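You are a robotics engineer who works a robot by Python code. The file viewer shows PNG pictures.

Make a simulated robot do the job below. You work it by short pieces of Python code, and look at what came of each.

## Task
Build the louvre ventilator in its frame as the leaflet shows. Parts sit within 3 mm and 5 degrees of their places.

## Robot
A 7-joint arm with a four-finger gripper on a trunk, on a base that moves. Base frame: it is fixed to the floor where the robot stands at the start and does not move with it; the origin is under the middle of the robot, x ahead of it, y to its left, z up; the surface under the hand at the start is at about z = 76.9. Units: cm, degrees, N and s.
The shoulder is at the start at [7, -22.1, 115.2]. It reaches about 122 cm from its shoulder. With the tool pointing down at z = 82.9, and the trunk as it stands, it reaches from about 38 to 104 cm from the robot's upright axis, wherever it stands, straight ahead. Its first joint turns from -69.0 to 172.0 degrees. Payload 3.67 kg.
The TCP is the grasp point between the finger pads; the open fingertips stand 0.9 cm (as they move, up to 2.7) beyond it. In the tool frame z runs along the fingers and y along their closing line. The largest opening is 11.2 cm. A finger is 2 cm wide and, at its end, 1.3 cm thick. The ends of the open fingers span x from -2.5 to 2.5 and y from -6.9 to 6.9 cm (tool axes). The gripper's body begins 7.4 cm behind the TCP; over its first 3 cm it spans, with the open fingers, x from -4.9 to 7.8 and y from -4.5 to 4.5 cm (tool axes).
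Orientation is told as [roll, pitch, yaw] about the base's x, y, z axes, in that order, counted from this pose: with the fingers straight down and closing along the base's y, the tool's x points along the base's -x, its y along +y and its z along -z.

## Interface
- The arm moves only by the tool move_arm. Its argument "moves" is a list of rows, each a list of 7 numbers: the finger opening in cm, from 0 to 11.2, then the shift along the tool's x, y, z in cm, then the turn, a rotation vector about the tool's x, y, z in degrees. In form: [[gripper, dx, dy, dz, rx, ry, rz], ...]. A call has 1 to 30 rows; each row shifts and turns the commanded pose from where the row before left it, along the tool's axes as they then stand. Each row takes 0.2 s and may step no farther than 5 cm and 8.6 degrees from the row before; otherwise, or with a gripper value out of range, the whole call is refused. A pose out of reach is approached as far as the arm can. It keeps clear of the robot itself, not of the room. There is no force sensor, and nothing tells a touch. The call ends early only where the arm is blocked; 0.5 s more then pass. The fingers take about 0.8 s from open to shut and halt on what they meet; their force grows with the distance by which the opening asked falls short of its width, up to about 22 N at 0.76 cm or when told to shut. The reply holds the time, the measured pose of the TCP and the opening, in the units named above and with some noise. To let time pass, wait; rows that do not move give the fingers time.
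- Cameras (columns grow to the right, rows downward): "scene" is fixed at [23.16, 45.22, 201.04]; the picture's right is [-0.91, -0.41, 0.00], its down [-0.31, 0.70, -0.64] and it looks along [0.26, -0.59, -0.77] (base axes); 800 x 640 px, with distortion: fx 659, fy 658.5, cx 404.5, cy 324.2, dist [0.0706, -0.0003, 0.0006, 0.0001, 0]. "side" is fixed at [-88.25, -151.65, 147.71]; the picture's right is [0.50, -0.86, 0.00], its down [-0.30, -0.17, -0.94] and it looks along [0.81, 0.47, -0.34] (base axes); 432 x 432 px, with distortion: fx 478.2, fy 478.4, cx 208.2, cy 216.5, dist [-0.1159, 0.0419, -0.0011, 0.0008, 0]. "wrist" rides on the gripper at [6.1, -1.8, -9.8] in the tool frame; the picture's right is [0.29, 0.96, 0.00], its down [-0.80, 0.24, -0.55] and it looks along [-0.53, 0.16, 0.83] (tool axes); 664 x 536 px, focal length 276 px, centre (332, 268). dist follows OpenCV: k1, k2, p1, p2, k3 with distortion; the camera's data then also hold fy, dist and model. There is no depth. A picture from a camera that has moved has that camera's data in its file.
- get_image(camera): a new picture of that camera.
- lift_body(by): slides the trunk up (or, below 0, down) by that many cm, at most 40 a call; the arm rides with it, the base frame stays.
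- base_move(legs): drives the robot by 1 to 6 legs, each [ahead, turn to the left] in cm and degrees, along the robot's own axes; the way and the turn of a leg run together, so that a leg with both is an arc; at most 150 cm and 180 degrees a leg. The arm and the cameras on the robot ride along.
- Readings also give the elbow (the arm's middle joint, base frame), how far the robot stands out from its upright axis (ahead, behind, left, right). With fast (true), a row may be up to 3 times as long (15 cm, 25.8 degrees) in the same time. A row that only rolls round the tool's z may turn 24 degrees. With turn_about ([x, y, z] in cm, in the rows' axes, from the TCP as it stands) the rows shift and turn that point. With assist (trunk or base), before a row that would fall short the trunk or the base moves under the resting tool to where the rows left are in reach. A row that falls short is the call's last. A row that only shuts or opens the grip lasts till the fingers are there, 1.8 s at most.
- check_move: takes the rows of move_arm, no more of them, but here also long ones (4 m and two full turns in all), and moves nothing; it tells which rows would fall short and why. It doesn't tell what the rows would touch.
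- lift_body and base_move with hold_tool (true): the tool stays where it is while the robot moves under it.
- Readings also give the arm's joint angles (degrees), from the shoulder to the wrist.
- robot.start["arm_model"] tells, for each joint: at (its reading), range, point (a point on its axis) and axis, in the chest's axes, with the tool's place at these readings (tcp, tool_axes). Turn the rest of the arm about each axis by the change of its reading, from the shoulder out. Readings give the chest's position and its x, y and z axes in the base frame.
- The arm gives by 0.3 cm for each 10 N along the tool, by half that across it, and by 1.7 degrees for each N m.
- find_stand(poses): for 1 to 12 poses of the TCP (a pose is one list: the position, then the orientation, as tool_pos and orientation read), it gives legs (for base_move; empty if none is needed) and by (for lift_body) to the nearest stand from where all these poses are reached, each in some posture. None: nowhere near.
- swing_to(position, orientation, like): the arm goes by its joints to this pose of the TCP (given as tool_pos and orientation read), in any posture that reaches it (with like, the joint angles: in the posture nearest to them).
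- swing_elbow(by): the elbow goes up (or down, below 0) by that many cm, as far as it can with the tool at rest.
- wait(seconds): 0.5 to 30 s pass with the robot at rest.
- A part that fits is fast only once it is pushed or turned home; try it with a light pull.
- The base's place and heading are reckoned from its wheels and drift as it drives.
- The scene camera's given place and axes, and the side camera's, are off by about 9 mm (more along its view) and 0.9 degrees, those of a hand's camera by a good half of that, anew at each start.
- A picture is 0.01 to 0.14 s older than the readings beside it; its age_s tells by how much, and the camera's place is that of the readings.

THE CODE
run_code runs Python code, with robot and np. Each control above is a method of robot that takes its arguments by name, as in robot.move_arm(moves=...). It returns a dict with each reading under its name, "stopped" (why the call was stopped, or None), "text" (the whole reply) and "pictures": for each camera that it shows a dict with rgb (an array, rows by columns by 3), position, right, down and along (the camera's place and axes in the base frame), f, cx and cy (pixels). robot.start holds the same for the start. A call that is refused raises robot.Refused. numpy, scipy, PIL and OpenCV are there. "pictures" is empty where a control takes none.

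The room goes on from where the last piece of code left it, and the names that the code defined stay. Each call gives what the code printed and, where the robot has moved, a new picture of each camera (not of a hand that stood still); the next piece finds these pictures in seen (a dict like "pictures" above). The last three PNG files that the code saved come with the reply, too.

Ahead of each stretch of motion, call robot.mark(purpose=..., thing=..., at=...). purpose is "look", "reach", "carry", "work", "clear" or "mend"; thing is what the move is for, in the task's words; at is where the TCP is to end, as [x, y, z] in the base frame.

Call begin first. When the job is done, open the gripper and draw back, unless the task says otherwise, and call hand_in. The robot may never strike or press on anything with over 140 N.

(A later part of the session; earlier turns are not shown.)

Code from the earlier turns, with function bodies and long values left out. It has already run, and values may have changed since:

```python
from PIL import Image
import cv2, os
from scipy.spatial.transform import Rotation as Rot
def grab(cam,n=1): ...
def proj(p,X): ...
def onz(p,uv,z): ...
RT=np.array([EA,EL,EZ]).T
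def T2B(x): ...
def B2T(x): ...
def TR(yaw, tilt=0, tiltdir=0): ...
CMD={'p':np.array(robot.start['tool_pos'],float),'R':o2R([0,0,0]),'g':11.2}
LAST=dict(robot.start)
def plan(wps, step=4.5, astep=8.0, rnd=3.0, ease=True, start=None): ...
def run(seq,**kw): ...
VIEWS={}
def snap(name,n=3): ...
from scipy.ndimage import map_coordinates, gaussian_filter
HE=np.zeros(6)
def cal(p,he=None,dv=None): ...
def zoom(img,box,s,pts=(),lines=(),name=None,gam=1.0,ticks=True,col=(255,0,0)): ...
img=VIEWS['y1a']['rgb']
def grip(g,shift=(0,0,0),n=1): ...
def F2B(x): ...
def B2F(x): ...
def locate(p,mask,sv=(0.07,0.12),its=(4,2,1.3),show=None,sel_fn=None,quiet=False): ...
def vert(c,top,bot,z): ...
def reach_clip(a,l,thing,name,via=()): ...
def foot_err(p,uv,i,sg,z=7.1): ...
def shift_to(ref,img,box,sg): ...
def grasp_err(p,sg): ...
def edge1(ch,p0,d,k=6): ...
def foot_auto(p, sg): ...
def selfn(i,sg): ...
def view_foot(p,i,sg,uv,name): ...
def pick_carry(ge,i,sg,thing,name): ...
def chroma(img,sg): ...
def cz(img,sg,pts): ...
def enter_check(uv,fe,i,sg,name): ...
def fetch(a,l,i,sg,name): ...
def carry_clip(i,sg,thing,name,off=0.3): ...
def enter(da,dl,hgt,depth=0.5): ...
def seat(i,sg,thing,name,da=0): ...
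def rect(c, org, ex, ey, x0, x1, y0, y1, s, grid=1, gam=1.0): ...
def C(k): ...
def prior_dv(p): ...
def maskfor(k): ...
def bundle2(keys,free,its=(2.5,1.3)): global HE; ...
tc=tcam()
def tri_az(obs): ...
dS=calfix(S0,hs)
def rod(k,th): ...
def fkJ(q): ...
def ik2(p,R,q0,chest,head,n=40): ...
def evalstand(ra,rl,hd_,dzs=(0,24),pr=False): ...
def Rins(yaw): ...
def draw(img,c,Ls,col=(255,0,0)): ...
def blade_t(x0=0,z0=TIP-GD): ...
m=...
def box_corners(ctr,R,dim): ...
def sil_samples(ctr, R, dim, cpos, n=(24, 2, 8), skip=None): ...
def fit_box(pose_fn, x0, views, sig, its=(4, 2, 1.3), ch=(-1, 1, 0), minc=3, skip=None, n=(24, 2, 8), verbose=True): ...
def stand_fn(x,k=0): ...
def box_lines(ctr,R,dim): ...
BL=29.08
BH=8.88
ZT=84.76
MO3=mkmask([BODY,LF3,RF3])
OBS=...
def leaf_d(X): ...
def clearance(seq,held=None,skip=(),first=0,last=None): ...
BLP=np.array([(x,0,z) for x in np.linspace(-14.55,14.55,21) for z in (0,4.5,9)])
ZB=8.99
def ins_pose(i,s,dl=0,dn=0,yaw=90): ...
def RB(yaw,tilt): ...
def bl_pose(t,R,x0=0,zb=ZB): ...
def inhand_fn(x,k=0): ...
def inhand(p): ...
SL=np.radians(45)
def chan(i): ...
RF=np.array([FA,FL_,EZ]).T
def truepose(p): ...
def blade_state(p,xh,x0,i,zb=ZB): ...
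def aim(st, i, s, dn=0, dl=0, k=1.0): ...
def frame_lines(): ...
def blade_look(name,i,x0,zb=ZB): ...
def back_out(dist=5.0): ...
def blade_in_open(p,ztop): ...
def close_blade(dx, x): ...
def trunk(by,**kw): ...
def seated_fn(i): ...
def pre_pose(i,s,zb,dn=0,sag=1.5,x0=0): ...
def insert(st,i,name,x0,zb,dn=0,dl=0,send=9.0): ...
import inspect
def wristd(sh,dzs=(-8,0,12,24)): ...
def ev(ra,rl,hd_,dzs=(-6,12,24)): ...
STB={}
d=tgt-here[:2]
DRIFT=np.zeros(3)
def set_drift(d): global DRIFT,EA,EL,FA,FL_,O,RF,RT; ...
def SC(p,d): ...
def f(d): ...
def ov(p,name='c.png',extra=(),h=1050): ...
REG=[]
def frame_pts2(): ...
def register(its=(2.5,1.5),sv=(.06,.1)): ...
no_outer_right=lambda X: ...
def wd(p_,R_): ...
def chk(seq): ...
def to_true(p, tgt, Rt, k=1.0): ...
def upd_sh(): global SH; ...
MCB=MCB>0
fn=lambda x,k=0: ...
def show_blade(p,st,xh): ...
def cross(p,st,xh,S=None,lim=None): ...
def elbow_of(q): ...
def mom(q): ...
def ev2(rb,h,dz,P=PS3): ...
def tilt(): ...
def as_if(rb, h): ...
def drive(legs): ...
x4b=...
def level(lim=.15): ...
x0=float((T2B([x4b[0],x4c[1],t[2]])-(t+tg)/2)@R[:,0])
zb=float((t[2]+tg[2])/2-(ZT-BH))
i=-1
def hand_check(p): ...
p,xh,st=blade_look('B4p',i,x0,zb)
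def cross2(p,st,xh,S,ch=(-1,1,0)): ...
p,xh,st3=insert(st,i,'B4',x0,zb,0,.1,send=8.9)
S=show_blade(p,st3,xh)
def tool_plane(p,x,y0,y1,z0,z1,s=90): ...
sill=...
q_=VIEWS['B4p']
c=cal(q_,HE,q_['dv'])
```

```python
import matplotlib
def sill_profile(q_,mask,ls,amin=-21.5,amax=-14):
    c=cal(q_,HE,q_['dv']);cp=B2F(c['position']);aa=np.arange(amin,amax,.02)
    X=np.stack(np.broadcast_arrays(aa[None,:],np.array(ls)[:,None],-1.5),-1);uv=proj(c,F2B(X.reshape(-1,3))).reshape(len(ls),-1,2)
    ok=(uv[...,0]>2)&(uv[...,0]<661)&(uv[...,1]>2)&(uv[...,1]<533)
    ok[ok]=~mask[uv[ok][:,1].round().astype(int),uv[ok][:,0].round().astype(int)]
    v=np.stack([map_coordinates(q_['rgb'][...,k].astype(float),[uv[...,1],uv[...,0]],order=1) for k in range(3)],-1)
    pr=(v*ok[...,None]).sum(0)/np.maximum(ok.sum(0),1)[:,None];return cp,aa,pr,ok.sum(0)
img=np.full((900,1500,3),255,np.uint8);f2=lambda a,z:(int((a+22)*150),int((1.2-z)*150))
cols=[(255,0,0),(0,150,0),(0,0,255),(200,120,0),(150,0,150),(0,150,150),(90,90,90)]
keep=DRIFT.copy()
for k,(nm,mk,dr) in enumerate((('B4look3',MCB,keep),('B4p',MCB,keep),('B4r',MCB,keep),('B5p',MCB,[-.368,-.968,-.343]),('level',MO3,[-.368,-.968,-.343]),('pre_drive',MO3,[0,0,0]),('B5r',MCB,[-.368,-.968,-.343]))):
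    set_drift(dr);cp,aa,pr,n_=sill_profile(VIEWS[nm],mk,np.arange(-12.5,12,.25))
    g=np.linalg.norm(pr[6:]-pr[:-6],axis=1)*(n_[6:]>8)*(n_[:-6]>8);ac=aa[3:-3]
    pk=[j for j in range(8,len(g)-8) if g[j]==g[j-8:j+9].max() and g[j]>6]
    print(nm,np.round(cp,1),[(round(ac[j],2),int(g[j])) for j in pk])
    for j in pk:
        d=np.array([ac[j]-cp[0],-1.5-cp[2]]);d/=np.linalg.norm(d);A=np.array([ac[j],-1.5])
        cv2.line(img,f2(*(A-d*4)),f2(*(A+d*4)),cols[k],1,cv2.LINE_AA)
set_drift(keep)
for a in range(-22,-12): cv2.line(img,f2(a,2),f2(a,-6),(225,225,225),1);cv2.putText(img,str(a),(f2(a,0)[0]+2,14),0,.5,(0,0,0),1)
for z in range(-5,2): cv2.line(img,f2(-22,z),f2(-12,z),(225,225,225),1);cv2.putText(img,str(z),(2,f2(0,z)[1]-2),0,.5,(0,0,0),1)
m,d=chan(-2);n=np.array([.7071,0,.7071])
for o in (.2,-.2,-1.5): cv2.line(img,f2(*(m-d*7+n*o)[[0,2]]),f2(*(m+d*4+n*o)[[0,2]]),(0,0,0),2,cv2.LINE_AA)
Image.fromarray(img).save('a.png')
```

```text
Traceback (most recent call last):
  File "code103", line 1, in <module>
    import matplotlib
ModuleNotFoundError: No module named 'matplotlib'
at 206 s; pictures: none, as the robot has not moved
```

```python
def sill_profile(q_,mask,ls,amin=-21.5,amax=-14):
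    c=cal(q_,HE,q_['dv']);cp=B2F(c['position']);aa=np.arange(amin,amax,.02)
    X=np.stack(np.broadcast_arrays(aa[None,:],np.array(ls)[:,None],-1.5),-1);uv=proj(c,F2B(X.reshape(-1,3))).reshape(len(ls),-1,2)
    ok=(uv[...,0]>2)&(uv[...,0]<661)&(uv[...,1]>2)&(uv[...,1]<533)
    ok[ok]=~mask[uv[ok][:,1].round().astype(int),uv[ok][:,0].round().astype(int)]
    v=np.stack([map_coordinates(q_['rgb'][...,k].astype(float),[uv[...,1],uv[...,0]],order=1) for k in range(3)],-1)
    pr=(v*ok[...,None]).sum(0)/np.maximum(ok.sum(0),1)[:,None];return cp,aa,pr,ok.sum(0)
img=np.full((900,1500,3),255,np.uint8);f2=lambda a,z:(int((a+22)*150),int((1.2-z)*150))
cols=[(255,0,0),(0,150,0),(0,0,255),(200,120,0),(150,0,150),(0,150,150),(90,90,90)]
keep=DRIFT.copy()
for a in range(-22,-12): cv2.line(img,f2(a,2),f2(a,-6),(225,225,225),1);cv2.putText(img,str(a),(f2(a,0)[0]+2,14),0,.5,(0,0,0),1)
for z in range(-5,2): cv2.line(img,f2(-22,z),f2(-12,z),(225,225,225),1);cv2.putText(img,str(z),(2,f2(0,z)[1]-2),0,.5,(0,0,0),1)
for k,(nm,mk,dr) in enumerate((('B4look3',MCB,keep),('B4p',MCB,keep),('B4r',MCB,keep),('B5p',MCB,[-.368,-.968,-.343]),('level',MO3,[-.368,-.968,-.343]),('pre_drive',MO3,[0,0,0]),('B5r',MCB,[-.368,-.968,-.343]))):
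    set_drift(dr);cp,aa,pr,n_=sill_profile(VIEWS[nm],mk,np.arange(-12.5,12,.25))
    g=np.linalg.norm(pr[6:]-pr[:-6],axis=1)*(n_[6:]>8)*(n_[:-6]>8);ac=aa[3:-3]
    pk=[j for j in range(8,len(g)-8) if g[j]==g[j-8:j+9].max() and g[j]>6]
    print(nm,np.round(cp,1),[(round(float(ac[j]),2),int(g[j])) for j in pk])
    for j in pk:
        d=np.array([ac[j]-cp[0],-1.5-cp[2]]);d/=np.linalg.norm(d);A=np.array([ac[j],-1.5])
        cv2.line(img,f2(*(A-d*4)),f2(*(A+d*4)),cols[k],1,cv2.LINE_AA)
set_drift(keep)
m,d=chan(-2);n=np.array([.7071,0,.7071])
for o in (.2,-.2,-1.5): cv2.line(img,f2(*(m-d*7+n*o)[[0,2]]),f2(*(m+d*4+n*o)[[0,2]]),(0,0,0),2,cv2.LINE_AA)
Image.fromarray(img).save('a.png')
```

```text
B4look3 [ -8.5 -17.5  22. ] [(-19.8, 43), (-19.16, 28), (-16.54, 92), (-14.74, 26), (-14.24, 37)]
B4p [-23.5  -6.   14.6] [(-21.14, 87), (-20.24, 51), (-18.54, 40), (-17.32, 9), (-16.98, 60), (-14.42, 12)]
B4r [-19.6  -5.7  10.8] [(-20.8, 46), (-19.96, 112), (-19.16, 71), (-18.68, 35), (-16.94, 58), (-15.26, 10)]
B5p [-17.2  -6.3  14.9] [(-20.08, 38), (-19.22, 101), (-18.76, 56), (-16.76, 120), (-16.4, 30)]
level [  1.1 -13.8  30.9] [(-19.16, 27), (-16.44, 72)]
pre_drive [-20.  -17.5  27.4] [(-21.18, 44), (-20.12, 84), (-19.52, 8), (-19.12, 54), (-16.86, 50)]
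B5r [-13.7  -5.9  10.6] [(-16.62, 96), (-15.56, 46), (-15.12, 52)]
at 206 s; pictures: a.png
```

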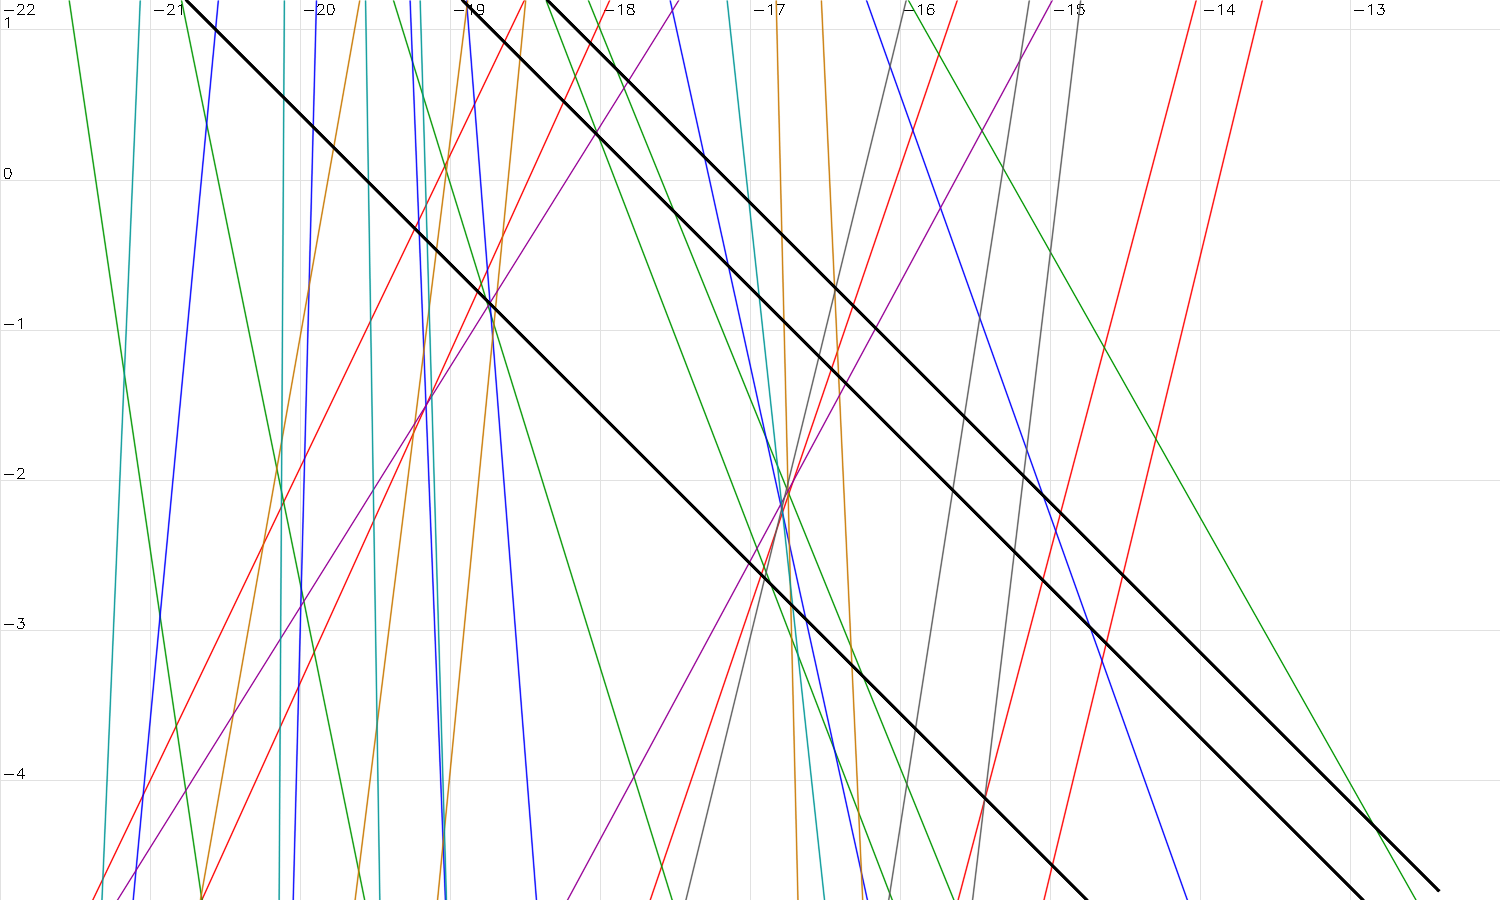

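```python
x3=STB['B3'];g3=T2B([x3[0],x3[1],85.4]);upd_sh()
look=T2B([33,-44.5,93.5])
seq=plan([(back_out(6),CMD['R'],2.2,2),(T2B([-8,-12,94]),RB(90,28),2.8,6),(T2B([10,-34,95]),RB(91,6),3.6,10),(look,TR(92),3.6)],start=dict(CMD,g=2.2),step=4.0)
w_=[round(float(wd(*s_[:2])),1) for s_ in seq];txt=chk(seq);print(w_,txt,clearance(seq,first=3))
assert min(w_)>39.5 and txt.startswith('every')
robot.mark(purpose='clear',thing='fourth glass blade',at=list(seq[2][0]))
grip(2.2)
robot.mark(purpose='reach',thing='fifth glass blade',at=list(g3))
run(seq);level()
p=snap('B3look',4);p['dv']=prior_dv(p)
x3b,M=fit_box(stand_fn,list(x3[:3])+[ZT,BL,BH,.4],[(cal(p,HE,p['dv']),MO3,1)],np.array([.5,.5,1,.05,.02,.02,.005]),its=(7,4,2,1.3),n=(40,2,20))
ov(p,extra=box_lines(*stand_fn(x3b)))
```

```text
[55.2, 52.5, 49.7, 47.6, 46.2, 45.7, 46.1, 47.1, 48.6, 50.5, 52.8, 55.6, 58.7, 62.2, 65.8, 69.5, 73.2, 77.0, 80.8, 82.5] every row is in reach {'frame': (1.9, 3)}
t 206.9 T [-8.778 -0.003 83.73 ] err [0.039 0.344 0.43 ] rot [ 0.285  0.4   -0.075] g 2.17 q [110, -9, 32, 120, -127, -72, 75] chest 127.35 
t 212.1 T [ 32.872 -44.563  93.69 ] err [-0.128 -0.063  0.19 ] rot [ 0.288  0.409 -0.555] g 3.52 q [119, 46, 23, 78, -54, -54, -61] chest 127.19 
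pitch 0.03 roll 0.04 M [ 49. -49.] [-10.59, -50.28, 127.19] [-10.13, -50.26, 3.1]
fit [ 42.676 -46.075  92.236  84.736  29.08    8.874   0.399] sd [0.026 0.5   0.045 0.042 0.02  0.018 0.005] [(52, 0.04)]
at 212 s; pictures: scene, wrist, side, c.png
```

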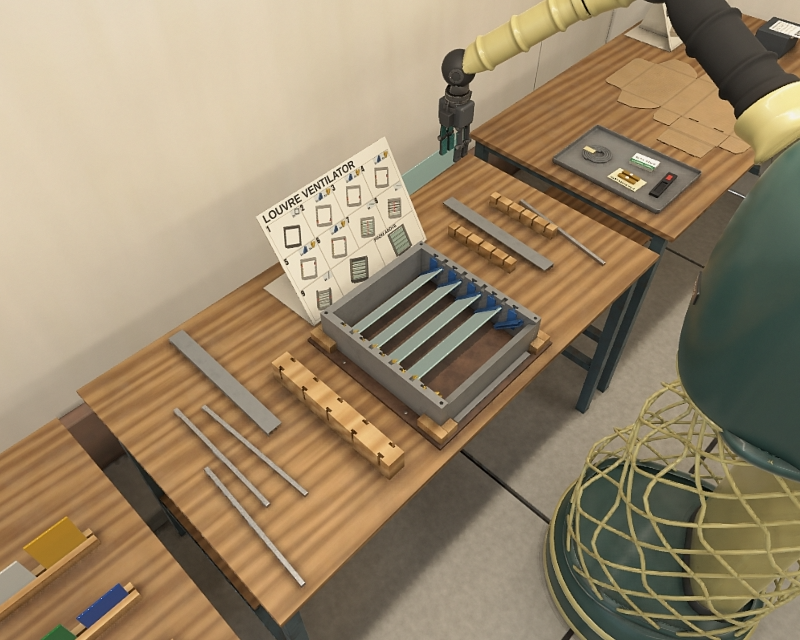

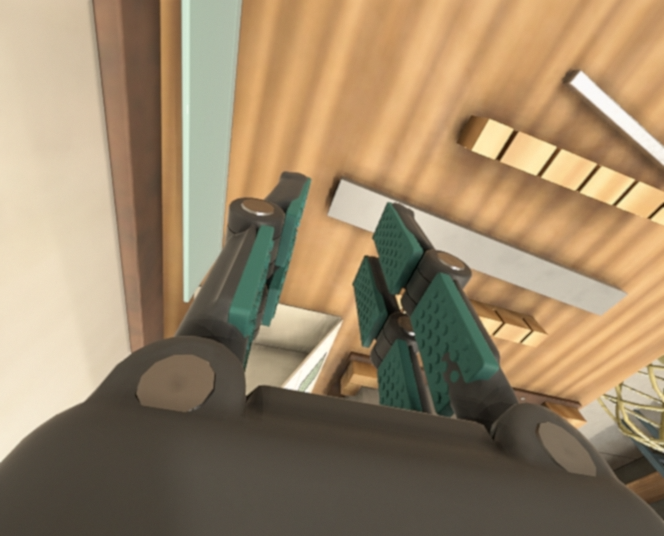

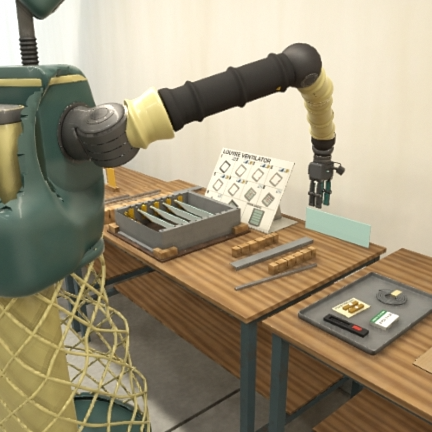

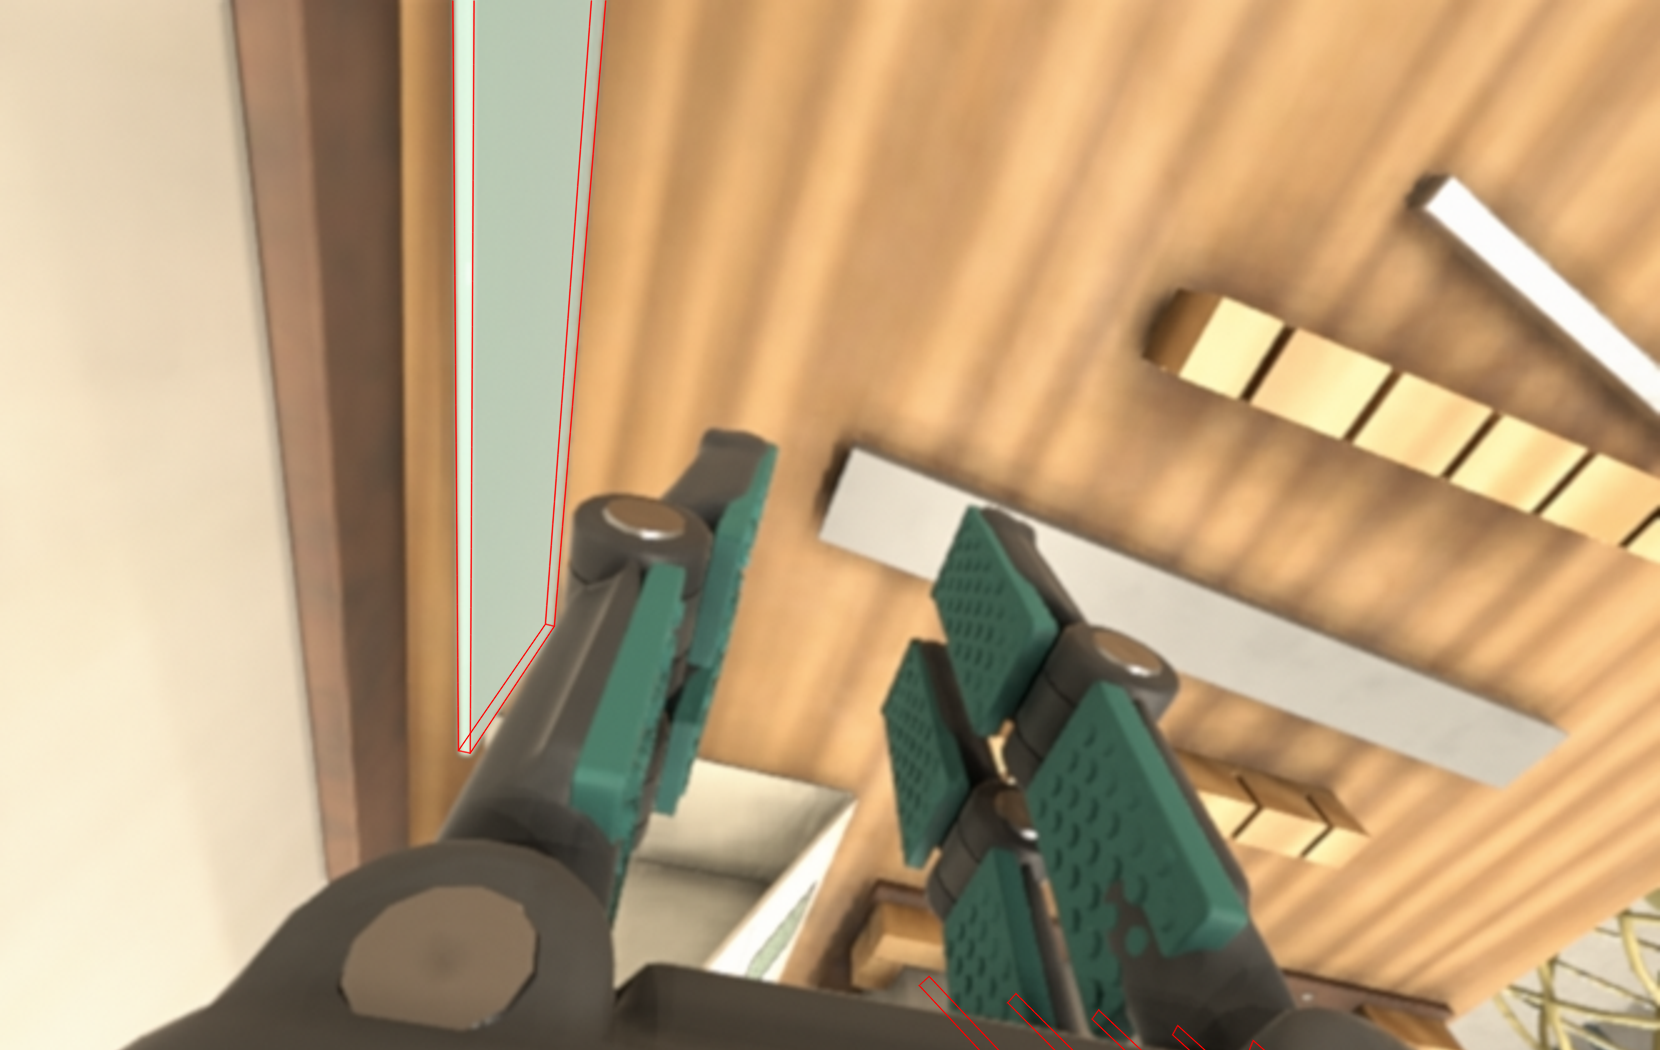

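```python
c=cal(p,HE,p['dv'])
m_=np.zeros_like(MO3);cv=m_.astype(np.uint8);cv2.fillPoly(cv,[np.array([[226,200],[300,160],[664,160],[664,536],[0,536],[0,400],[170,330],[197,290],[223,248]])],1);m_=cv>0
x3b,M=fit_box(stand_fn,x3b,[(c,m_,1)],np.array([.5,.5,1,.05,.02,.02,.005]),its=(3,2,1.3),n=(40,4,24))
zoom(p['rgb'],(165,230,245,320),12,M[0][1],[proj(c,l) for l in box_lines(*stand_fn(x3b))],name='a.png')
for u in ((93,0),(122,0),(160,0)): print(u,[np.round(B2T(onz(c,u,z))[0,0],1) for z in (90,85,80,76,60,10)])
Sx=grab('scene',4);cS=SC(Sx,dS);zoom(Sx['rgb'],(30,380,190,500),7,name='b.png');zoom(Sx['rgb'],(420,90,540,200),8,name='c.png');
for u in ((60,418),(85,403),(75,432)): print(u,[np.round(B2T(onz(cS,u,z))[0,0],1) for z in (90,85,80,76,60,10)])
```

```text
fit [ 42.683 -46.059  92.207  84.717  29.08    8.868   0.397] sd [0.015 0.055 0.043 0.041 0.02  0.018 0.005] [(78, 0.1)]
(93, 0) [np.float64(43.7), np.float64(47.0), np.float64(50.3), np.float64(52.9), np.float64(63.4), np.float64(96.2)]
(122, 0) [np.float64(42.7), np.float64(45.7), np.float64(48.6), np.float64(50.9), np.float64(60.2), np.float64(89.4)]
(160, 0) [np.float64(41.5), np.float64(43.9), np.float64(46.4), np.float64(48.3), np.float64(56.1), np.float64(80.5)]
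(60, 418) [np.float64(31.3), np.float64(35.7), np.float64(40.0), np.float64(43.5), np.float64(57.6), np.float64(101.3)]
(85, 403) [np.float64(31.1), np.float64(35.4), np.float64(39.8), np.float64(43.3), np.float64(57.3), np.float64(101.0)]
(75, 432) [np.float64(26.4), np.float64(30.5), np.float64(34.7), np.float64(38.0), np.float64(51.3), np.float64(92.8)]
at 212 s; pictures: a.png, b.png, c.png
```

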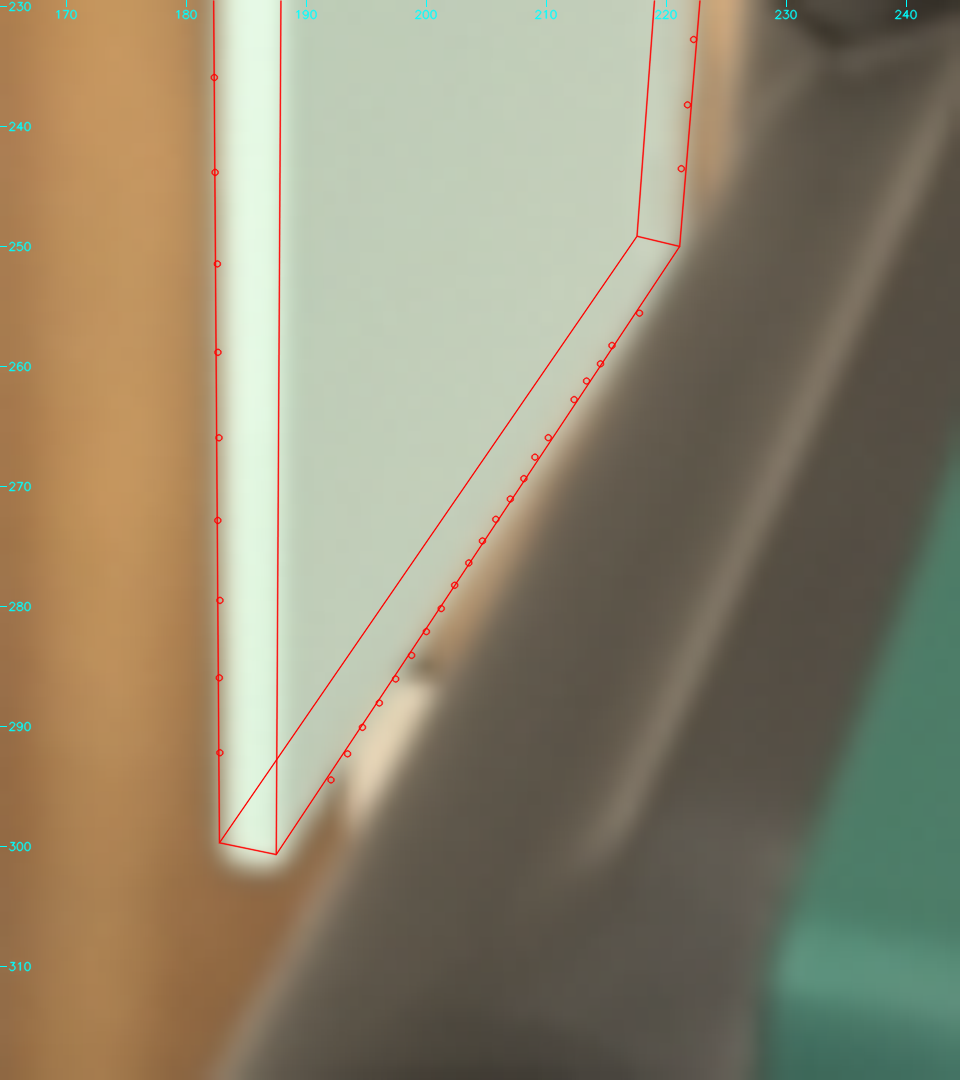

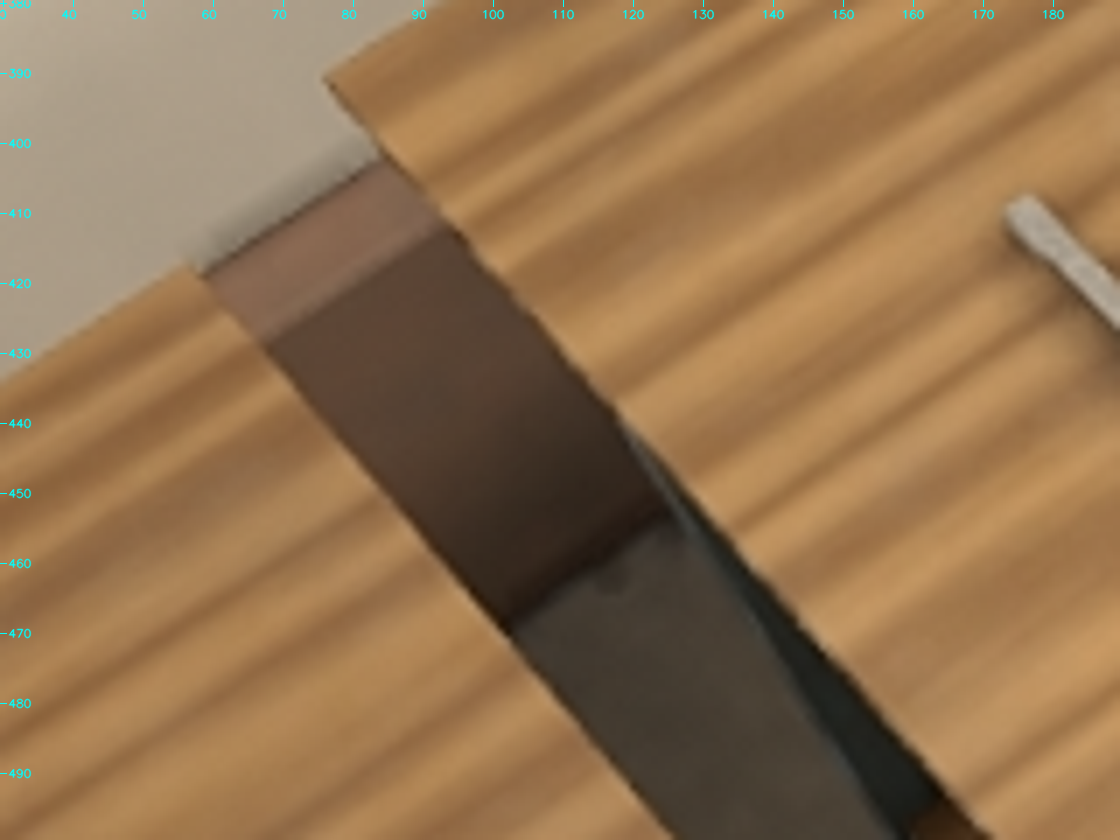

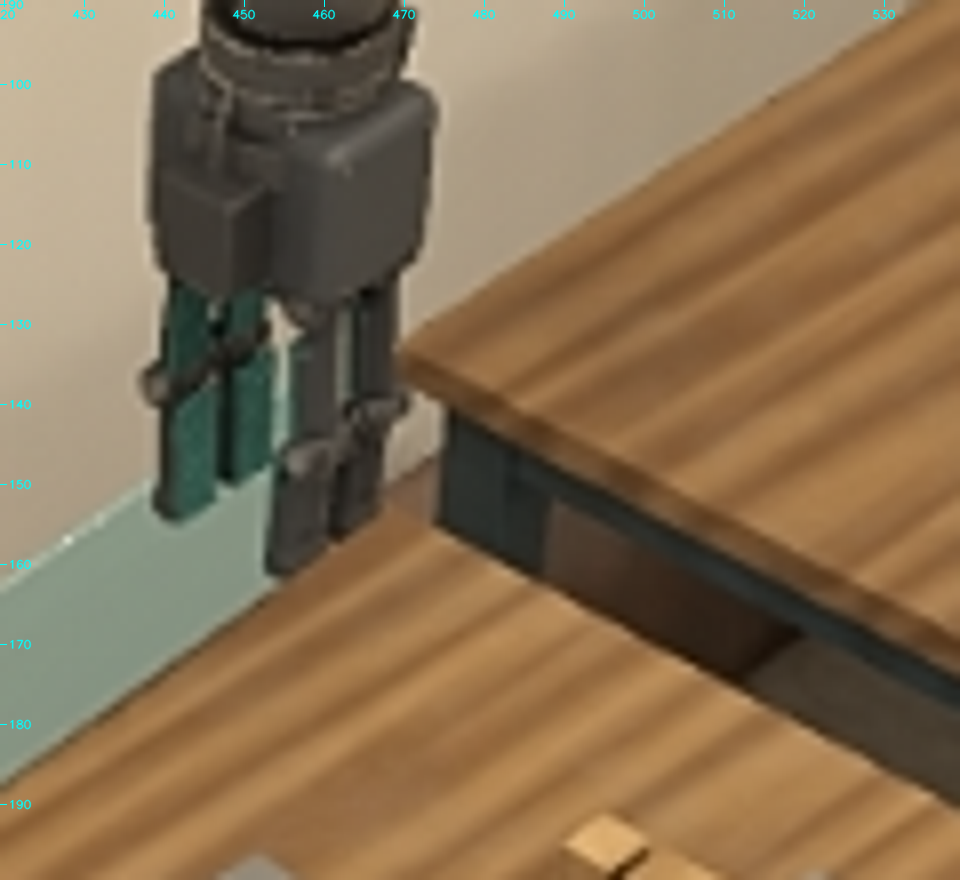

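```python
x3b[1]=-46.01;g3=T2B([x3b[0],x3b[1],85.4])
pg,Rg=to_true(p,g3,TR(x3b[2]))
seq=plan([(pg+[0,0,4.6]-RT@[.8,0,0],Rg,3.6,1.5),(pg+[0,0,3.4],Rg,3.6)],step=2.8)
txt=chk(seq);assert txt.startswith('every'),txt
run(seq);assert level()
p=snap('B3pre',3);p['dv']=prior_dv(p)
x3c,M=fit_box(stand_fn,x3b,[(cal(p,HE,p['dv']),MO3,1)],np.array([.3,.3,1,.03,.02,.02,.005]),its=(6,3,2),n=(60,2,12))
pg,Rg=to_true(p,T2B([x3c[0]-(x3b[1]-x3c[1])*np.tan(np.radians(x3c[2]-90)),x3b[1],85.4]),TR(x3c[2]))
run([(pg+[0,0,2.2],Rg,3.6),(pg+[0,0,.7],Rg,3.6),(pg,Rg,3.6)]);level()
p=snap('B3g',3);p['dv']=prior_dv(p);t,R=truepose(p);print(B2T(t),Rot.from_matrix(R@TR(90).T).as_rotvec(degrees=True)@RT)
xo=blade_in_open(p,t[2]-ZT)
q_=VIEWS['B3pre'];ov(q_,extra=box_lines(*stand_fn(x3c)))
```

```text
t 213.7 T [ 42.534 -45.769  88.8  ] err [-0.249  0.155  0.151] rot [ 0.406  0.488 -0.612] g 3.52 q [103, 40, 30, 54, -46, -59, -74] chest 127.19 
pitch 0.02 roll 0.04 M [ 55. -50.] [-10.62, -50.29, 127.19] [-10.14, -50.26, 3.1]
fit [ 42.804 -46.122  92.307  84.764  29.08    8.887   0.416] sd [0.01  0.185 0.027 0.029 0.02  0.02  0.004] [(112, 0.29)]
t 214.8 T [ 42.727 -46.06   85.31 ] err [-0.273  0.093  0.057] rot [ 0.303  0.218 -0.294] g 3.52 q [100, 40, 31, 52, -46, -58, -75] chest 126.64 
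pitch 0.02 roll 0.04 M [ 55. -50.] [-10.65, -50.44, 126.64] [-10.13, -50.26, 3.1]
[ 42.818 -46.128  85.259] [-0.218 -0.251  2.575]
fit [0.105 0.221 0.307] sd [0.006 0.021 0.033] [(158, 0.1)]
at 215 s; pictures: scene, wrist, side, c.png
```

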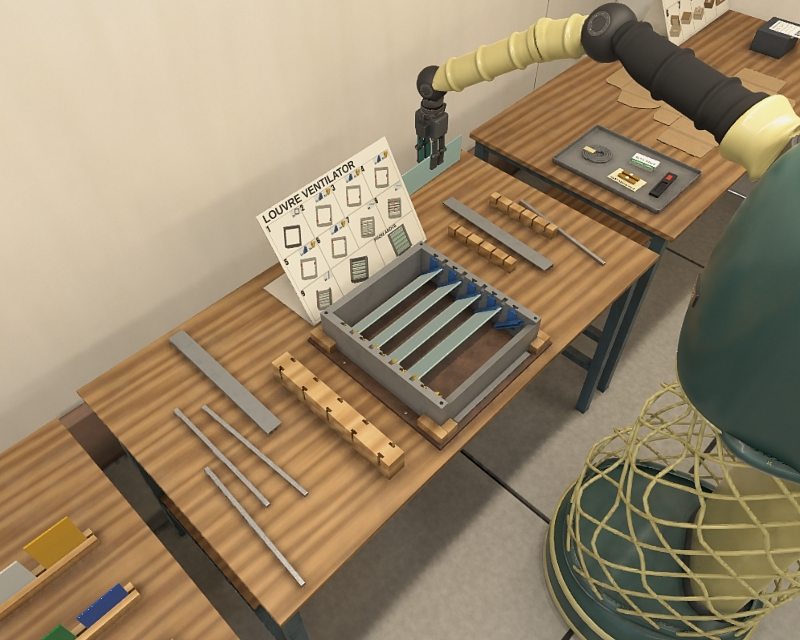

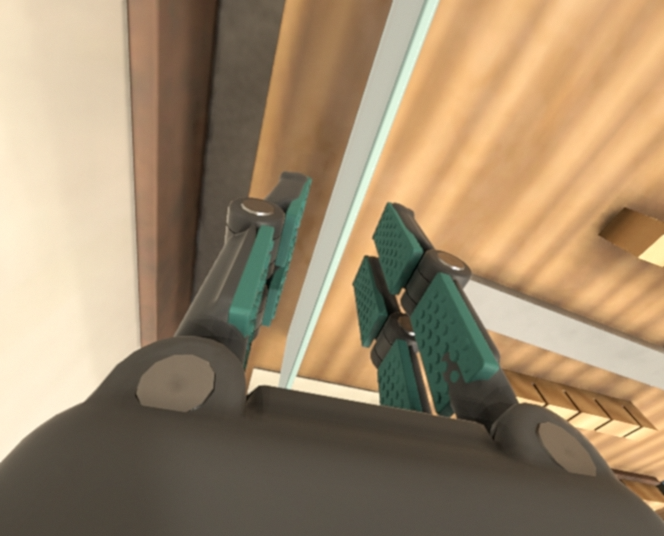

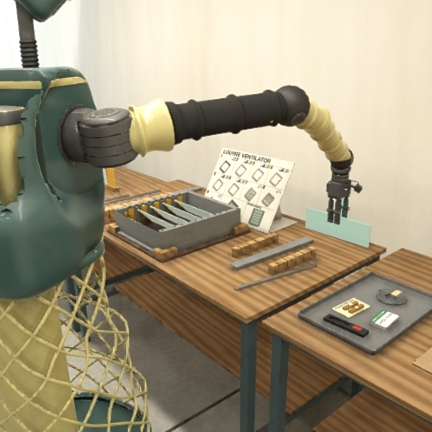

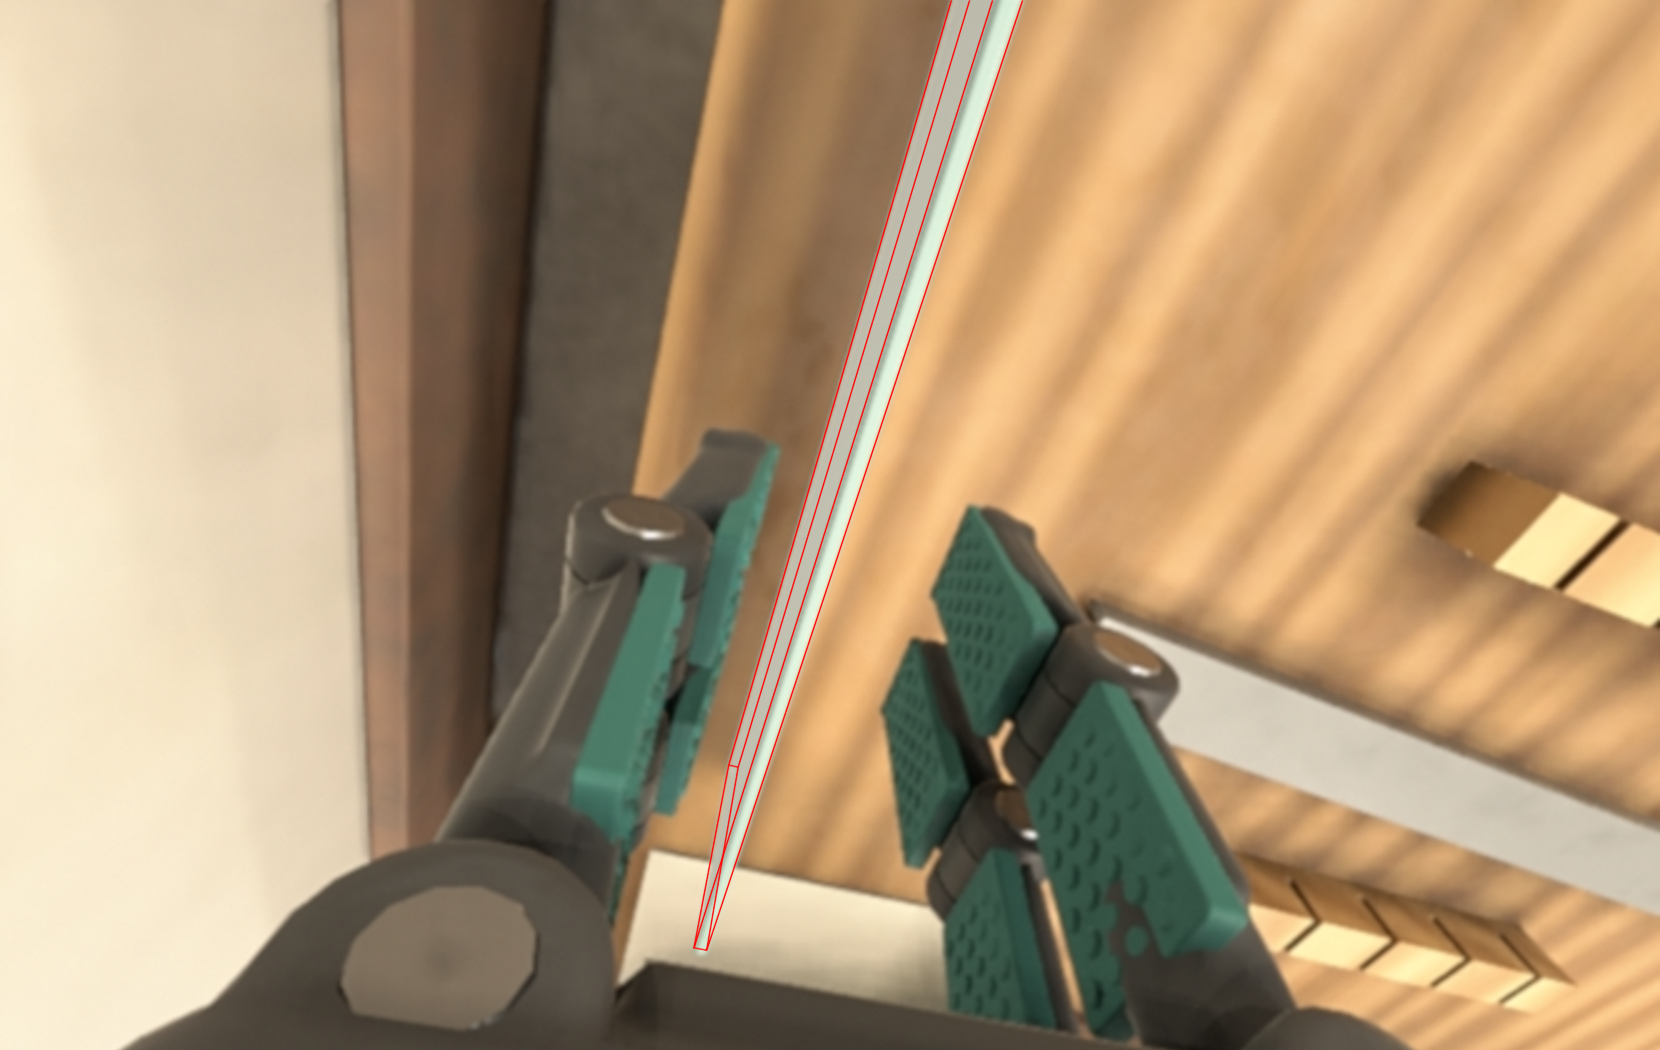

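```python
pn=CMD['p']+CMD['R']@[-.08,xo[0],-.1];Rn=CMD['R']@rod([0,0,1],np.radians(xo[1]));run([(pn,Rn,1.6),(pn,Rn,0.)])
p=snap('B3c',3);p['dv']=prior_dv(p);t,R=truepose(p);xh=inhand(p);tg,_=truepose(VIEWS['B3g']);tg=tg+CMD['R']@[-.08,xo[0],-.1]
x0=float((T2B([x3b[0],x3b[1],t[2]])-(t+tg)/2)@R[:,0]);zb=float((t[2]+tg[2])/2-(ZT-BH));print(B2T(t),x0,zb)
assert .3<LAST['gripper_width']<.55
i=-2;OBS.pop('B3',None);upd_sh();BLP2=BLP*[1,1,9.7/9]
pq,RQ=pre_pose(i,-3.7,zb,x0=x0)
look=T2B([-13,-12,98])
seqA=plan([(CMD['p']+[0,0,2.5],CMD['R'],0,2),(T2B([26,-46.5,97]),RB(91,0),0,6),(T2B([10,-41,98.7]),RB(90,0),0,8),(look,RB(90,16),0)],step=3.8)
w_=[round(float(wd(*s_[:2])),1) for s_ in seqA];txt=chk(seqA);cl=clearance(seqA,BLP2,first=2);print(min(w_),len(seqA),txt,cl)
assert min(w_)>39.5 and txt.startswith('every') and min(v[0] for v in cl.values())>1.8
robot.mark(purpose='carry',thing='fifth glass blade',at=list(pq))
run(seqA);level()
p=snap('B3look3',4);p['dv']=prior_dv(p);REG.append((VIEWS['B4p'],MCB,None));REG.append((p,MCB,None));register(its=(3,1.5));ov(p);hand_check(p)
```

```text
t 215.4 T [ 42.593 -46.014  85.37 ] err [-0.299  0.063  0.019] rot [ 0.298  0.318 -0.374] g 0.39 q [100, 40, 31, 52, -46, -58, -75] chest 126.64 
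fit [-0.14  -1.054 -0.048  0.4  ] sd [0.009 0.071 0.067 0.01 ] [(60, 0.04)]
[ 42.658 -46.01   85.367] -0.02100074437314261 9.482413631346347
43.5 21 every row is in reach {'frame': (2.7, 20), 'table': (5.7, 2), 'leaf': (4.2, 3)}
t 220.8 T [-13.039 -11.982  98.48 ] err [-0.039  0.018  0.48 ] rot [ 0.3    0.1   -0.156] g 0.39 q [137, 9, 31, 137, -102, -37, 49] chest 126.65 
pitch 0.01 roll 0.02 M [ 38. -18.] [-10.66, -50.39, 126.65] [-10.13, -50.26, 3.1]
 view 0 238 0.22 [ 0.001  0.046  0.038 -0.184  0.041  0.082]
 view 1 144 0.16 [-0.011  0.015  0.002 -0.072  0.026 -0.034]
 view 2 269 0.2 [ 0.01  -0.061  0.013 -0.061 -0.044 -0.063]
drift [-0.431 -0.869 -0.159] sd [0.041 0.039 0.063]
fit [-0.118 -0.902 -0.145  0.4  ] sd [0.01  0.073 0.073 0.01 ] [(60, 0.14)]
fit [0.093 9.597 0.015] sd [0.138 0.112 0.028] [(21, 0.13), (56, 0.46)]
at 221 s; pictures: scene, wrist, side, c.png
```

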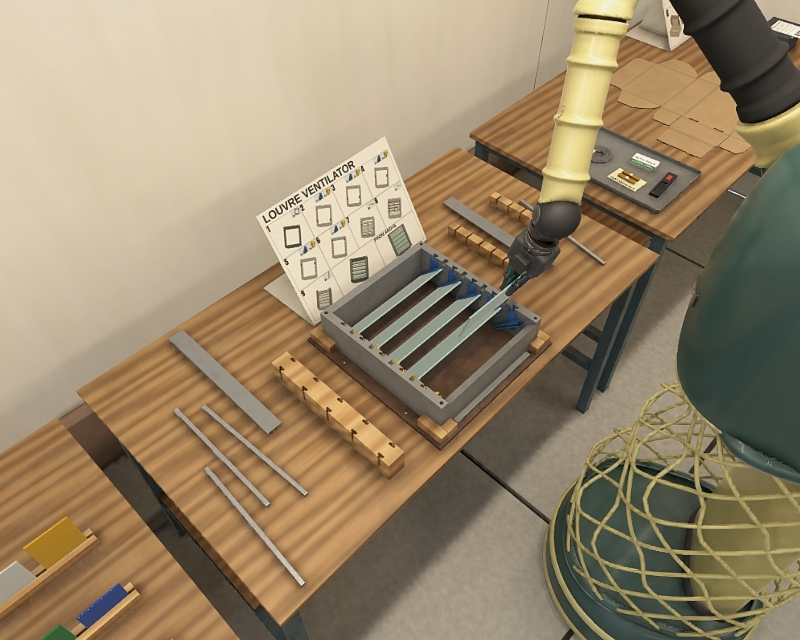

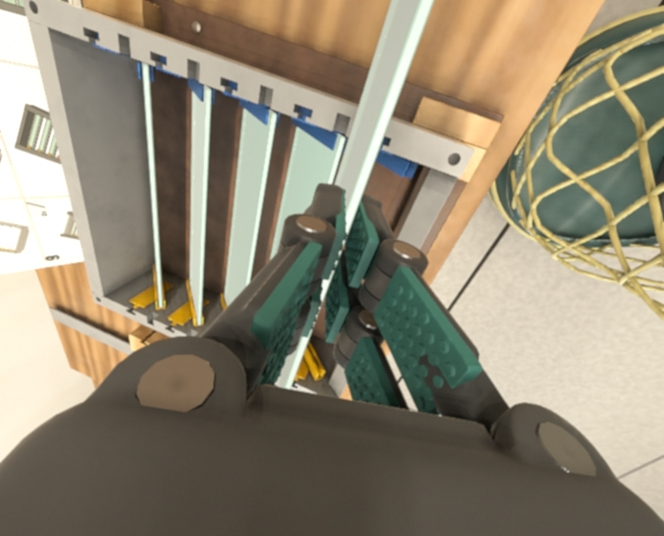

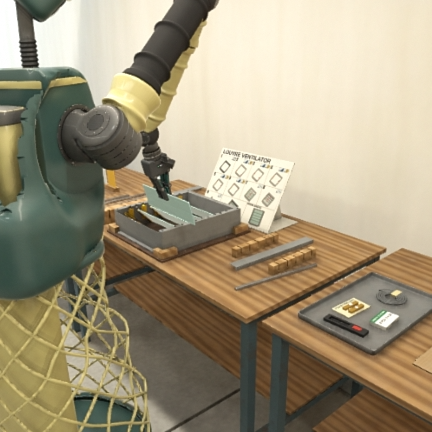

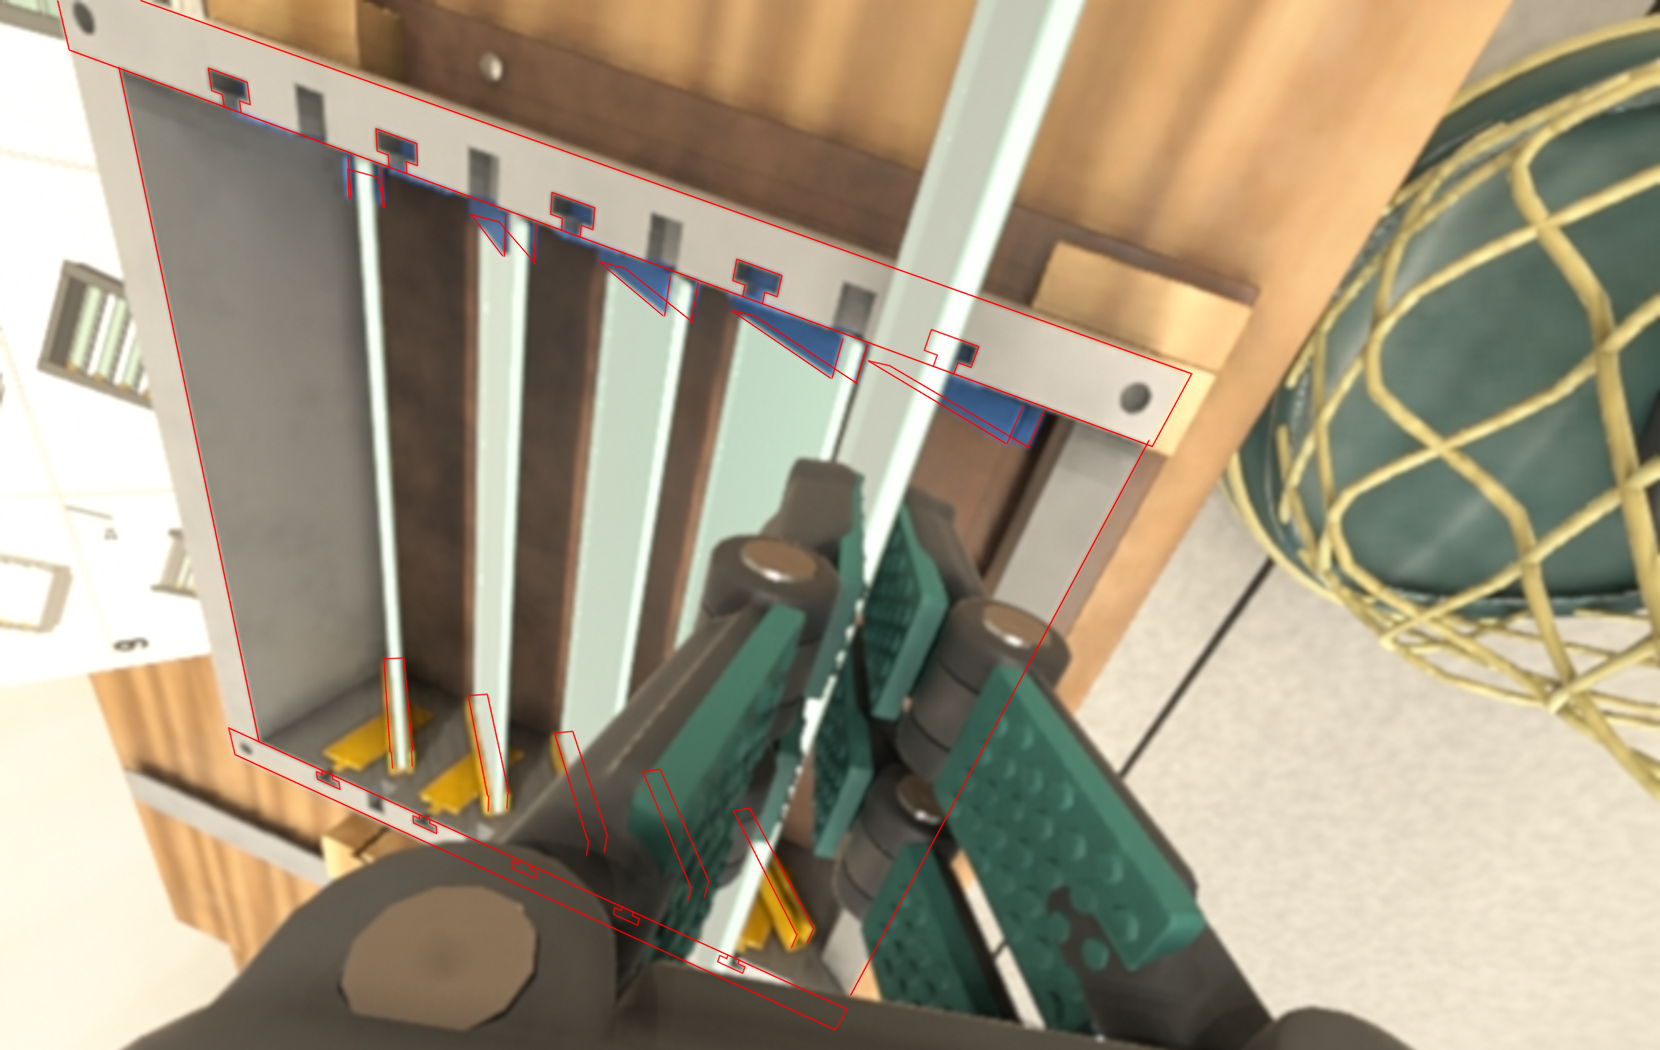

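```python
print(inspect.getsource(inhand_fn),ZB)
ZB_old=ZB
for z_ in (8.6,8.9,9.5):
    ZB=z_;print(z_)
    for nm in ('B5c','B4c','B3c','B3look3','B4p','B4s'): print(nm,end=' ');inhand(VIEWS[nm])
ZB=ZB_old
```

```text
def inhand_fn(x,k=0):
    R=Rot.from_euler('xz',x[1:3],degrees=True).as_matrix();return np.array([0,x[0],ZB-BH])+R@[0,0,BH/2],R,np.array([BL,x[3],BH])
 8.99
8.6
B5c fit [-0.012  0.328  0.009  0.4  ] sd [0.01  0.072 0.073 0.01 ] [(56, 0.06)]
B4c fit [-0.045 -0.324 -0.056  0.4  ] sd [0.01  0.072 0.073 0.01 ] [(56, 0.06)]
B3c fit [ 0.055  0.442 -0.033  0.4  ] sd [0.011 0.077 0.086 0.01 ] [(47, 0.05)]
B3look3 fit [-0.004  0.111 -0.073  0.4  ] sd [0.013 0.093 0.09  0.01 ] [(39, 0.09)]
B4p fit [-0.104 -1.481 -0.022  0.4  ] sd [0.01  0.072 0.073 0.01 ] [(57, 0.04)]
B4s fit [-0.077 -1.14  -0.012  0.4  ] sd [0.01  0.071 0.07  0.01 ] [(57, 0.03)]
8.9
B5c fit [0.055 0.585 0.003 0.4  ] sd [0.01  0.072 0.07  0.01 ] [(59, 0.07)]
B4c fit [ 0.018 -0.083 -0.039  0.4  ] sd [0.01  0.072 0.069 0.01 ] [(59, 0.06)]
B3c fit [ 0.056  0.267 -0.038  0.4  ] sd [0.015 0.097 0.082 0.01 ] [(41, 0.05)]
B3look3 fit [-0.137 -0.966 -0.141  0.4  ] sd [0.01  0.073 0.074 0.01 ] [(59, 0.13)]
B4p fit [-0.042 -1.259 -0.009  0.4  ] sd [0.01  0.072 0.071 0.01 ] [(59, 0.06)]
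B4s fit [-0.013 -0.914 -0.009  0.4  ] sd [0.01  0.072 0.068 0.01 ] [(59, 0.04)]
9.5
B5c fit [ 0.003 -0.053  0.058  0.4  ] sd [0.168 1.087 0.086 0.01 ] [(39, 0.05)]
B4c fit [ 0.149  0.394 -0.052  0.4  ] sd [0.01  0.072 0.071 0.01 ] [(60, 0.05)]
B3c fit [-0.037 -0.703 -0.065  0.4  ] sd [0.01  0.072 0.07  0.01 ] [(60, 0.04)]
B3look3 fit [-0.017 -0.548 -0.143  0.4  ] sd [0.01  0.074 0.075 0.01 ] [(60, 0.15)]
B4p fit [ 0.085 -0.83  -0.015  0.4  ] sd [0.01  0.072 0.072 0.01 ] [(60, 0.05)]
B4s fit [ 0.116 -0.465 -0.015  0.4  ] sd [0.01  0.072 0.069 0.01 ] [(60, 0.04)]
at 221 s; pictures: none, as the robot has not moved
```

```python
ZB=zb=9.52;x0=0.0
p=VIEWS['B3look3']
pp,RR=pre_pose(i,-4.9,zb,1.3,x0=x0);pq,RQ=pre_pose(i,-3.8,zb,x0=x0)
pp,RR=to_true(p,pp,RR,.8);pq,RQ=to_true(p,pq,RQ,.8)
seqB=plan([(T2B([-21,-2.5,96.3]),RB(90,39),0,3),(pp,RR,0,1.5),(pq,RQ,0)])
w_=[round(float(wd(*s_[:2])),1) for s_ in seqB];txt=chk(seqB);print(w_,txt,[np.round(B2F(s_[0]+s_[1]@[0,0,zb]),1).tolist() for s_ in seqB]);assert min(w_)>39.5 and txt.startswith('every')
run(seqB)
p,xh,st=blade_look('B3p',i,x0,zb);S=show_blade(p,st,xh);S=grab('scene',20);cross2(p,st,xh,S,(0,.5,.5));t_,R_=locate(dict(p),MCB);print(p['dv'])
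```

```text
[43.1, 42.9, 43.5, 44.8, 46.5, 47.2] every row is in reach [[-11.5, -10.2, 2.9], [-12.8, -7.4, 2.8], [-14.1, -4.6, 2.9], [-15.7, -2.1, 2.8], [-17.6, -0.1, 1.9], [-17.9, 0.0, 0.4]]
t 222.5 T [-24.309  -0.031  93.49 ] err [0.131 0.368 0.626] rot [ 0.403  0.561 -0.193] g 0.39 q [119, -16, 48, 132, -111, -80, 82] chest 126.76 
fit [-0.059 -1.385 -0.073  0.4  ] sd [0.01  0.072 0.069 0.01 ] [(60, 0.03)]
  corner s -3.89 n 0.18 l 14.84  corner s -3.85 n 0.16 l -14.24  rot needed [-0.073 -0.643 -0.037]
fit [ 0.011  0.024  0.026 -0.262  0.031] sd [0.077 0.035 0.061 0.063 0.022] [(123, 0.09)]
locate n 147 med 0.23 dv [ 0.086 -0.035 -0.121 -0.057 -0.17  -0.086] true-cmd [0.176 0.206 0.576] [ 0.264  0.408 -0.292]
[ 0.006  0.024 -0.122  0.009 -0.061  0.025]
at 222 s; pictures: scene, wrist, side, a.png, c.png
```

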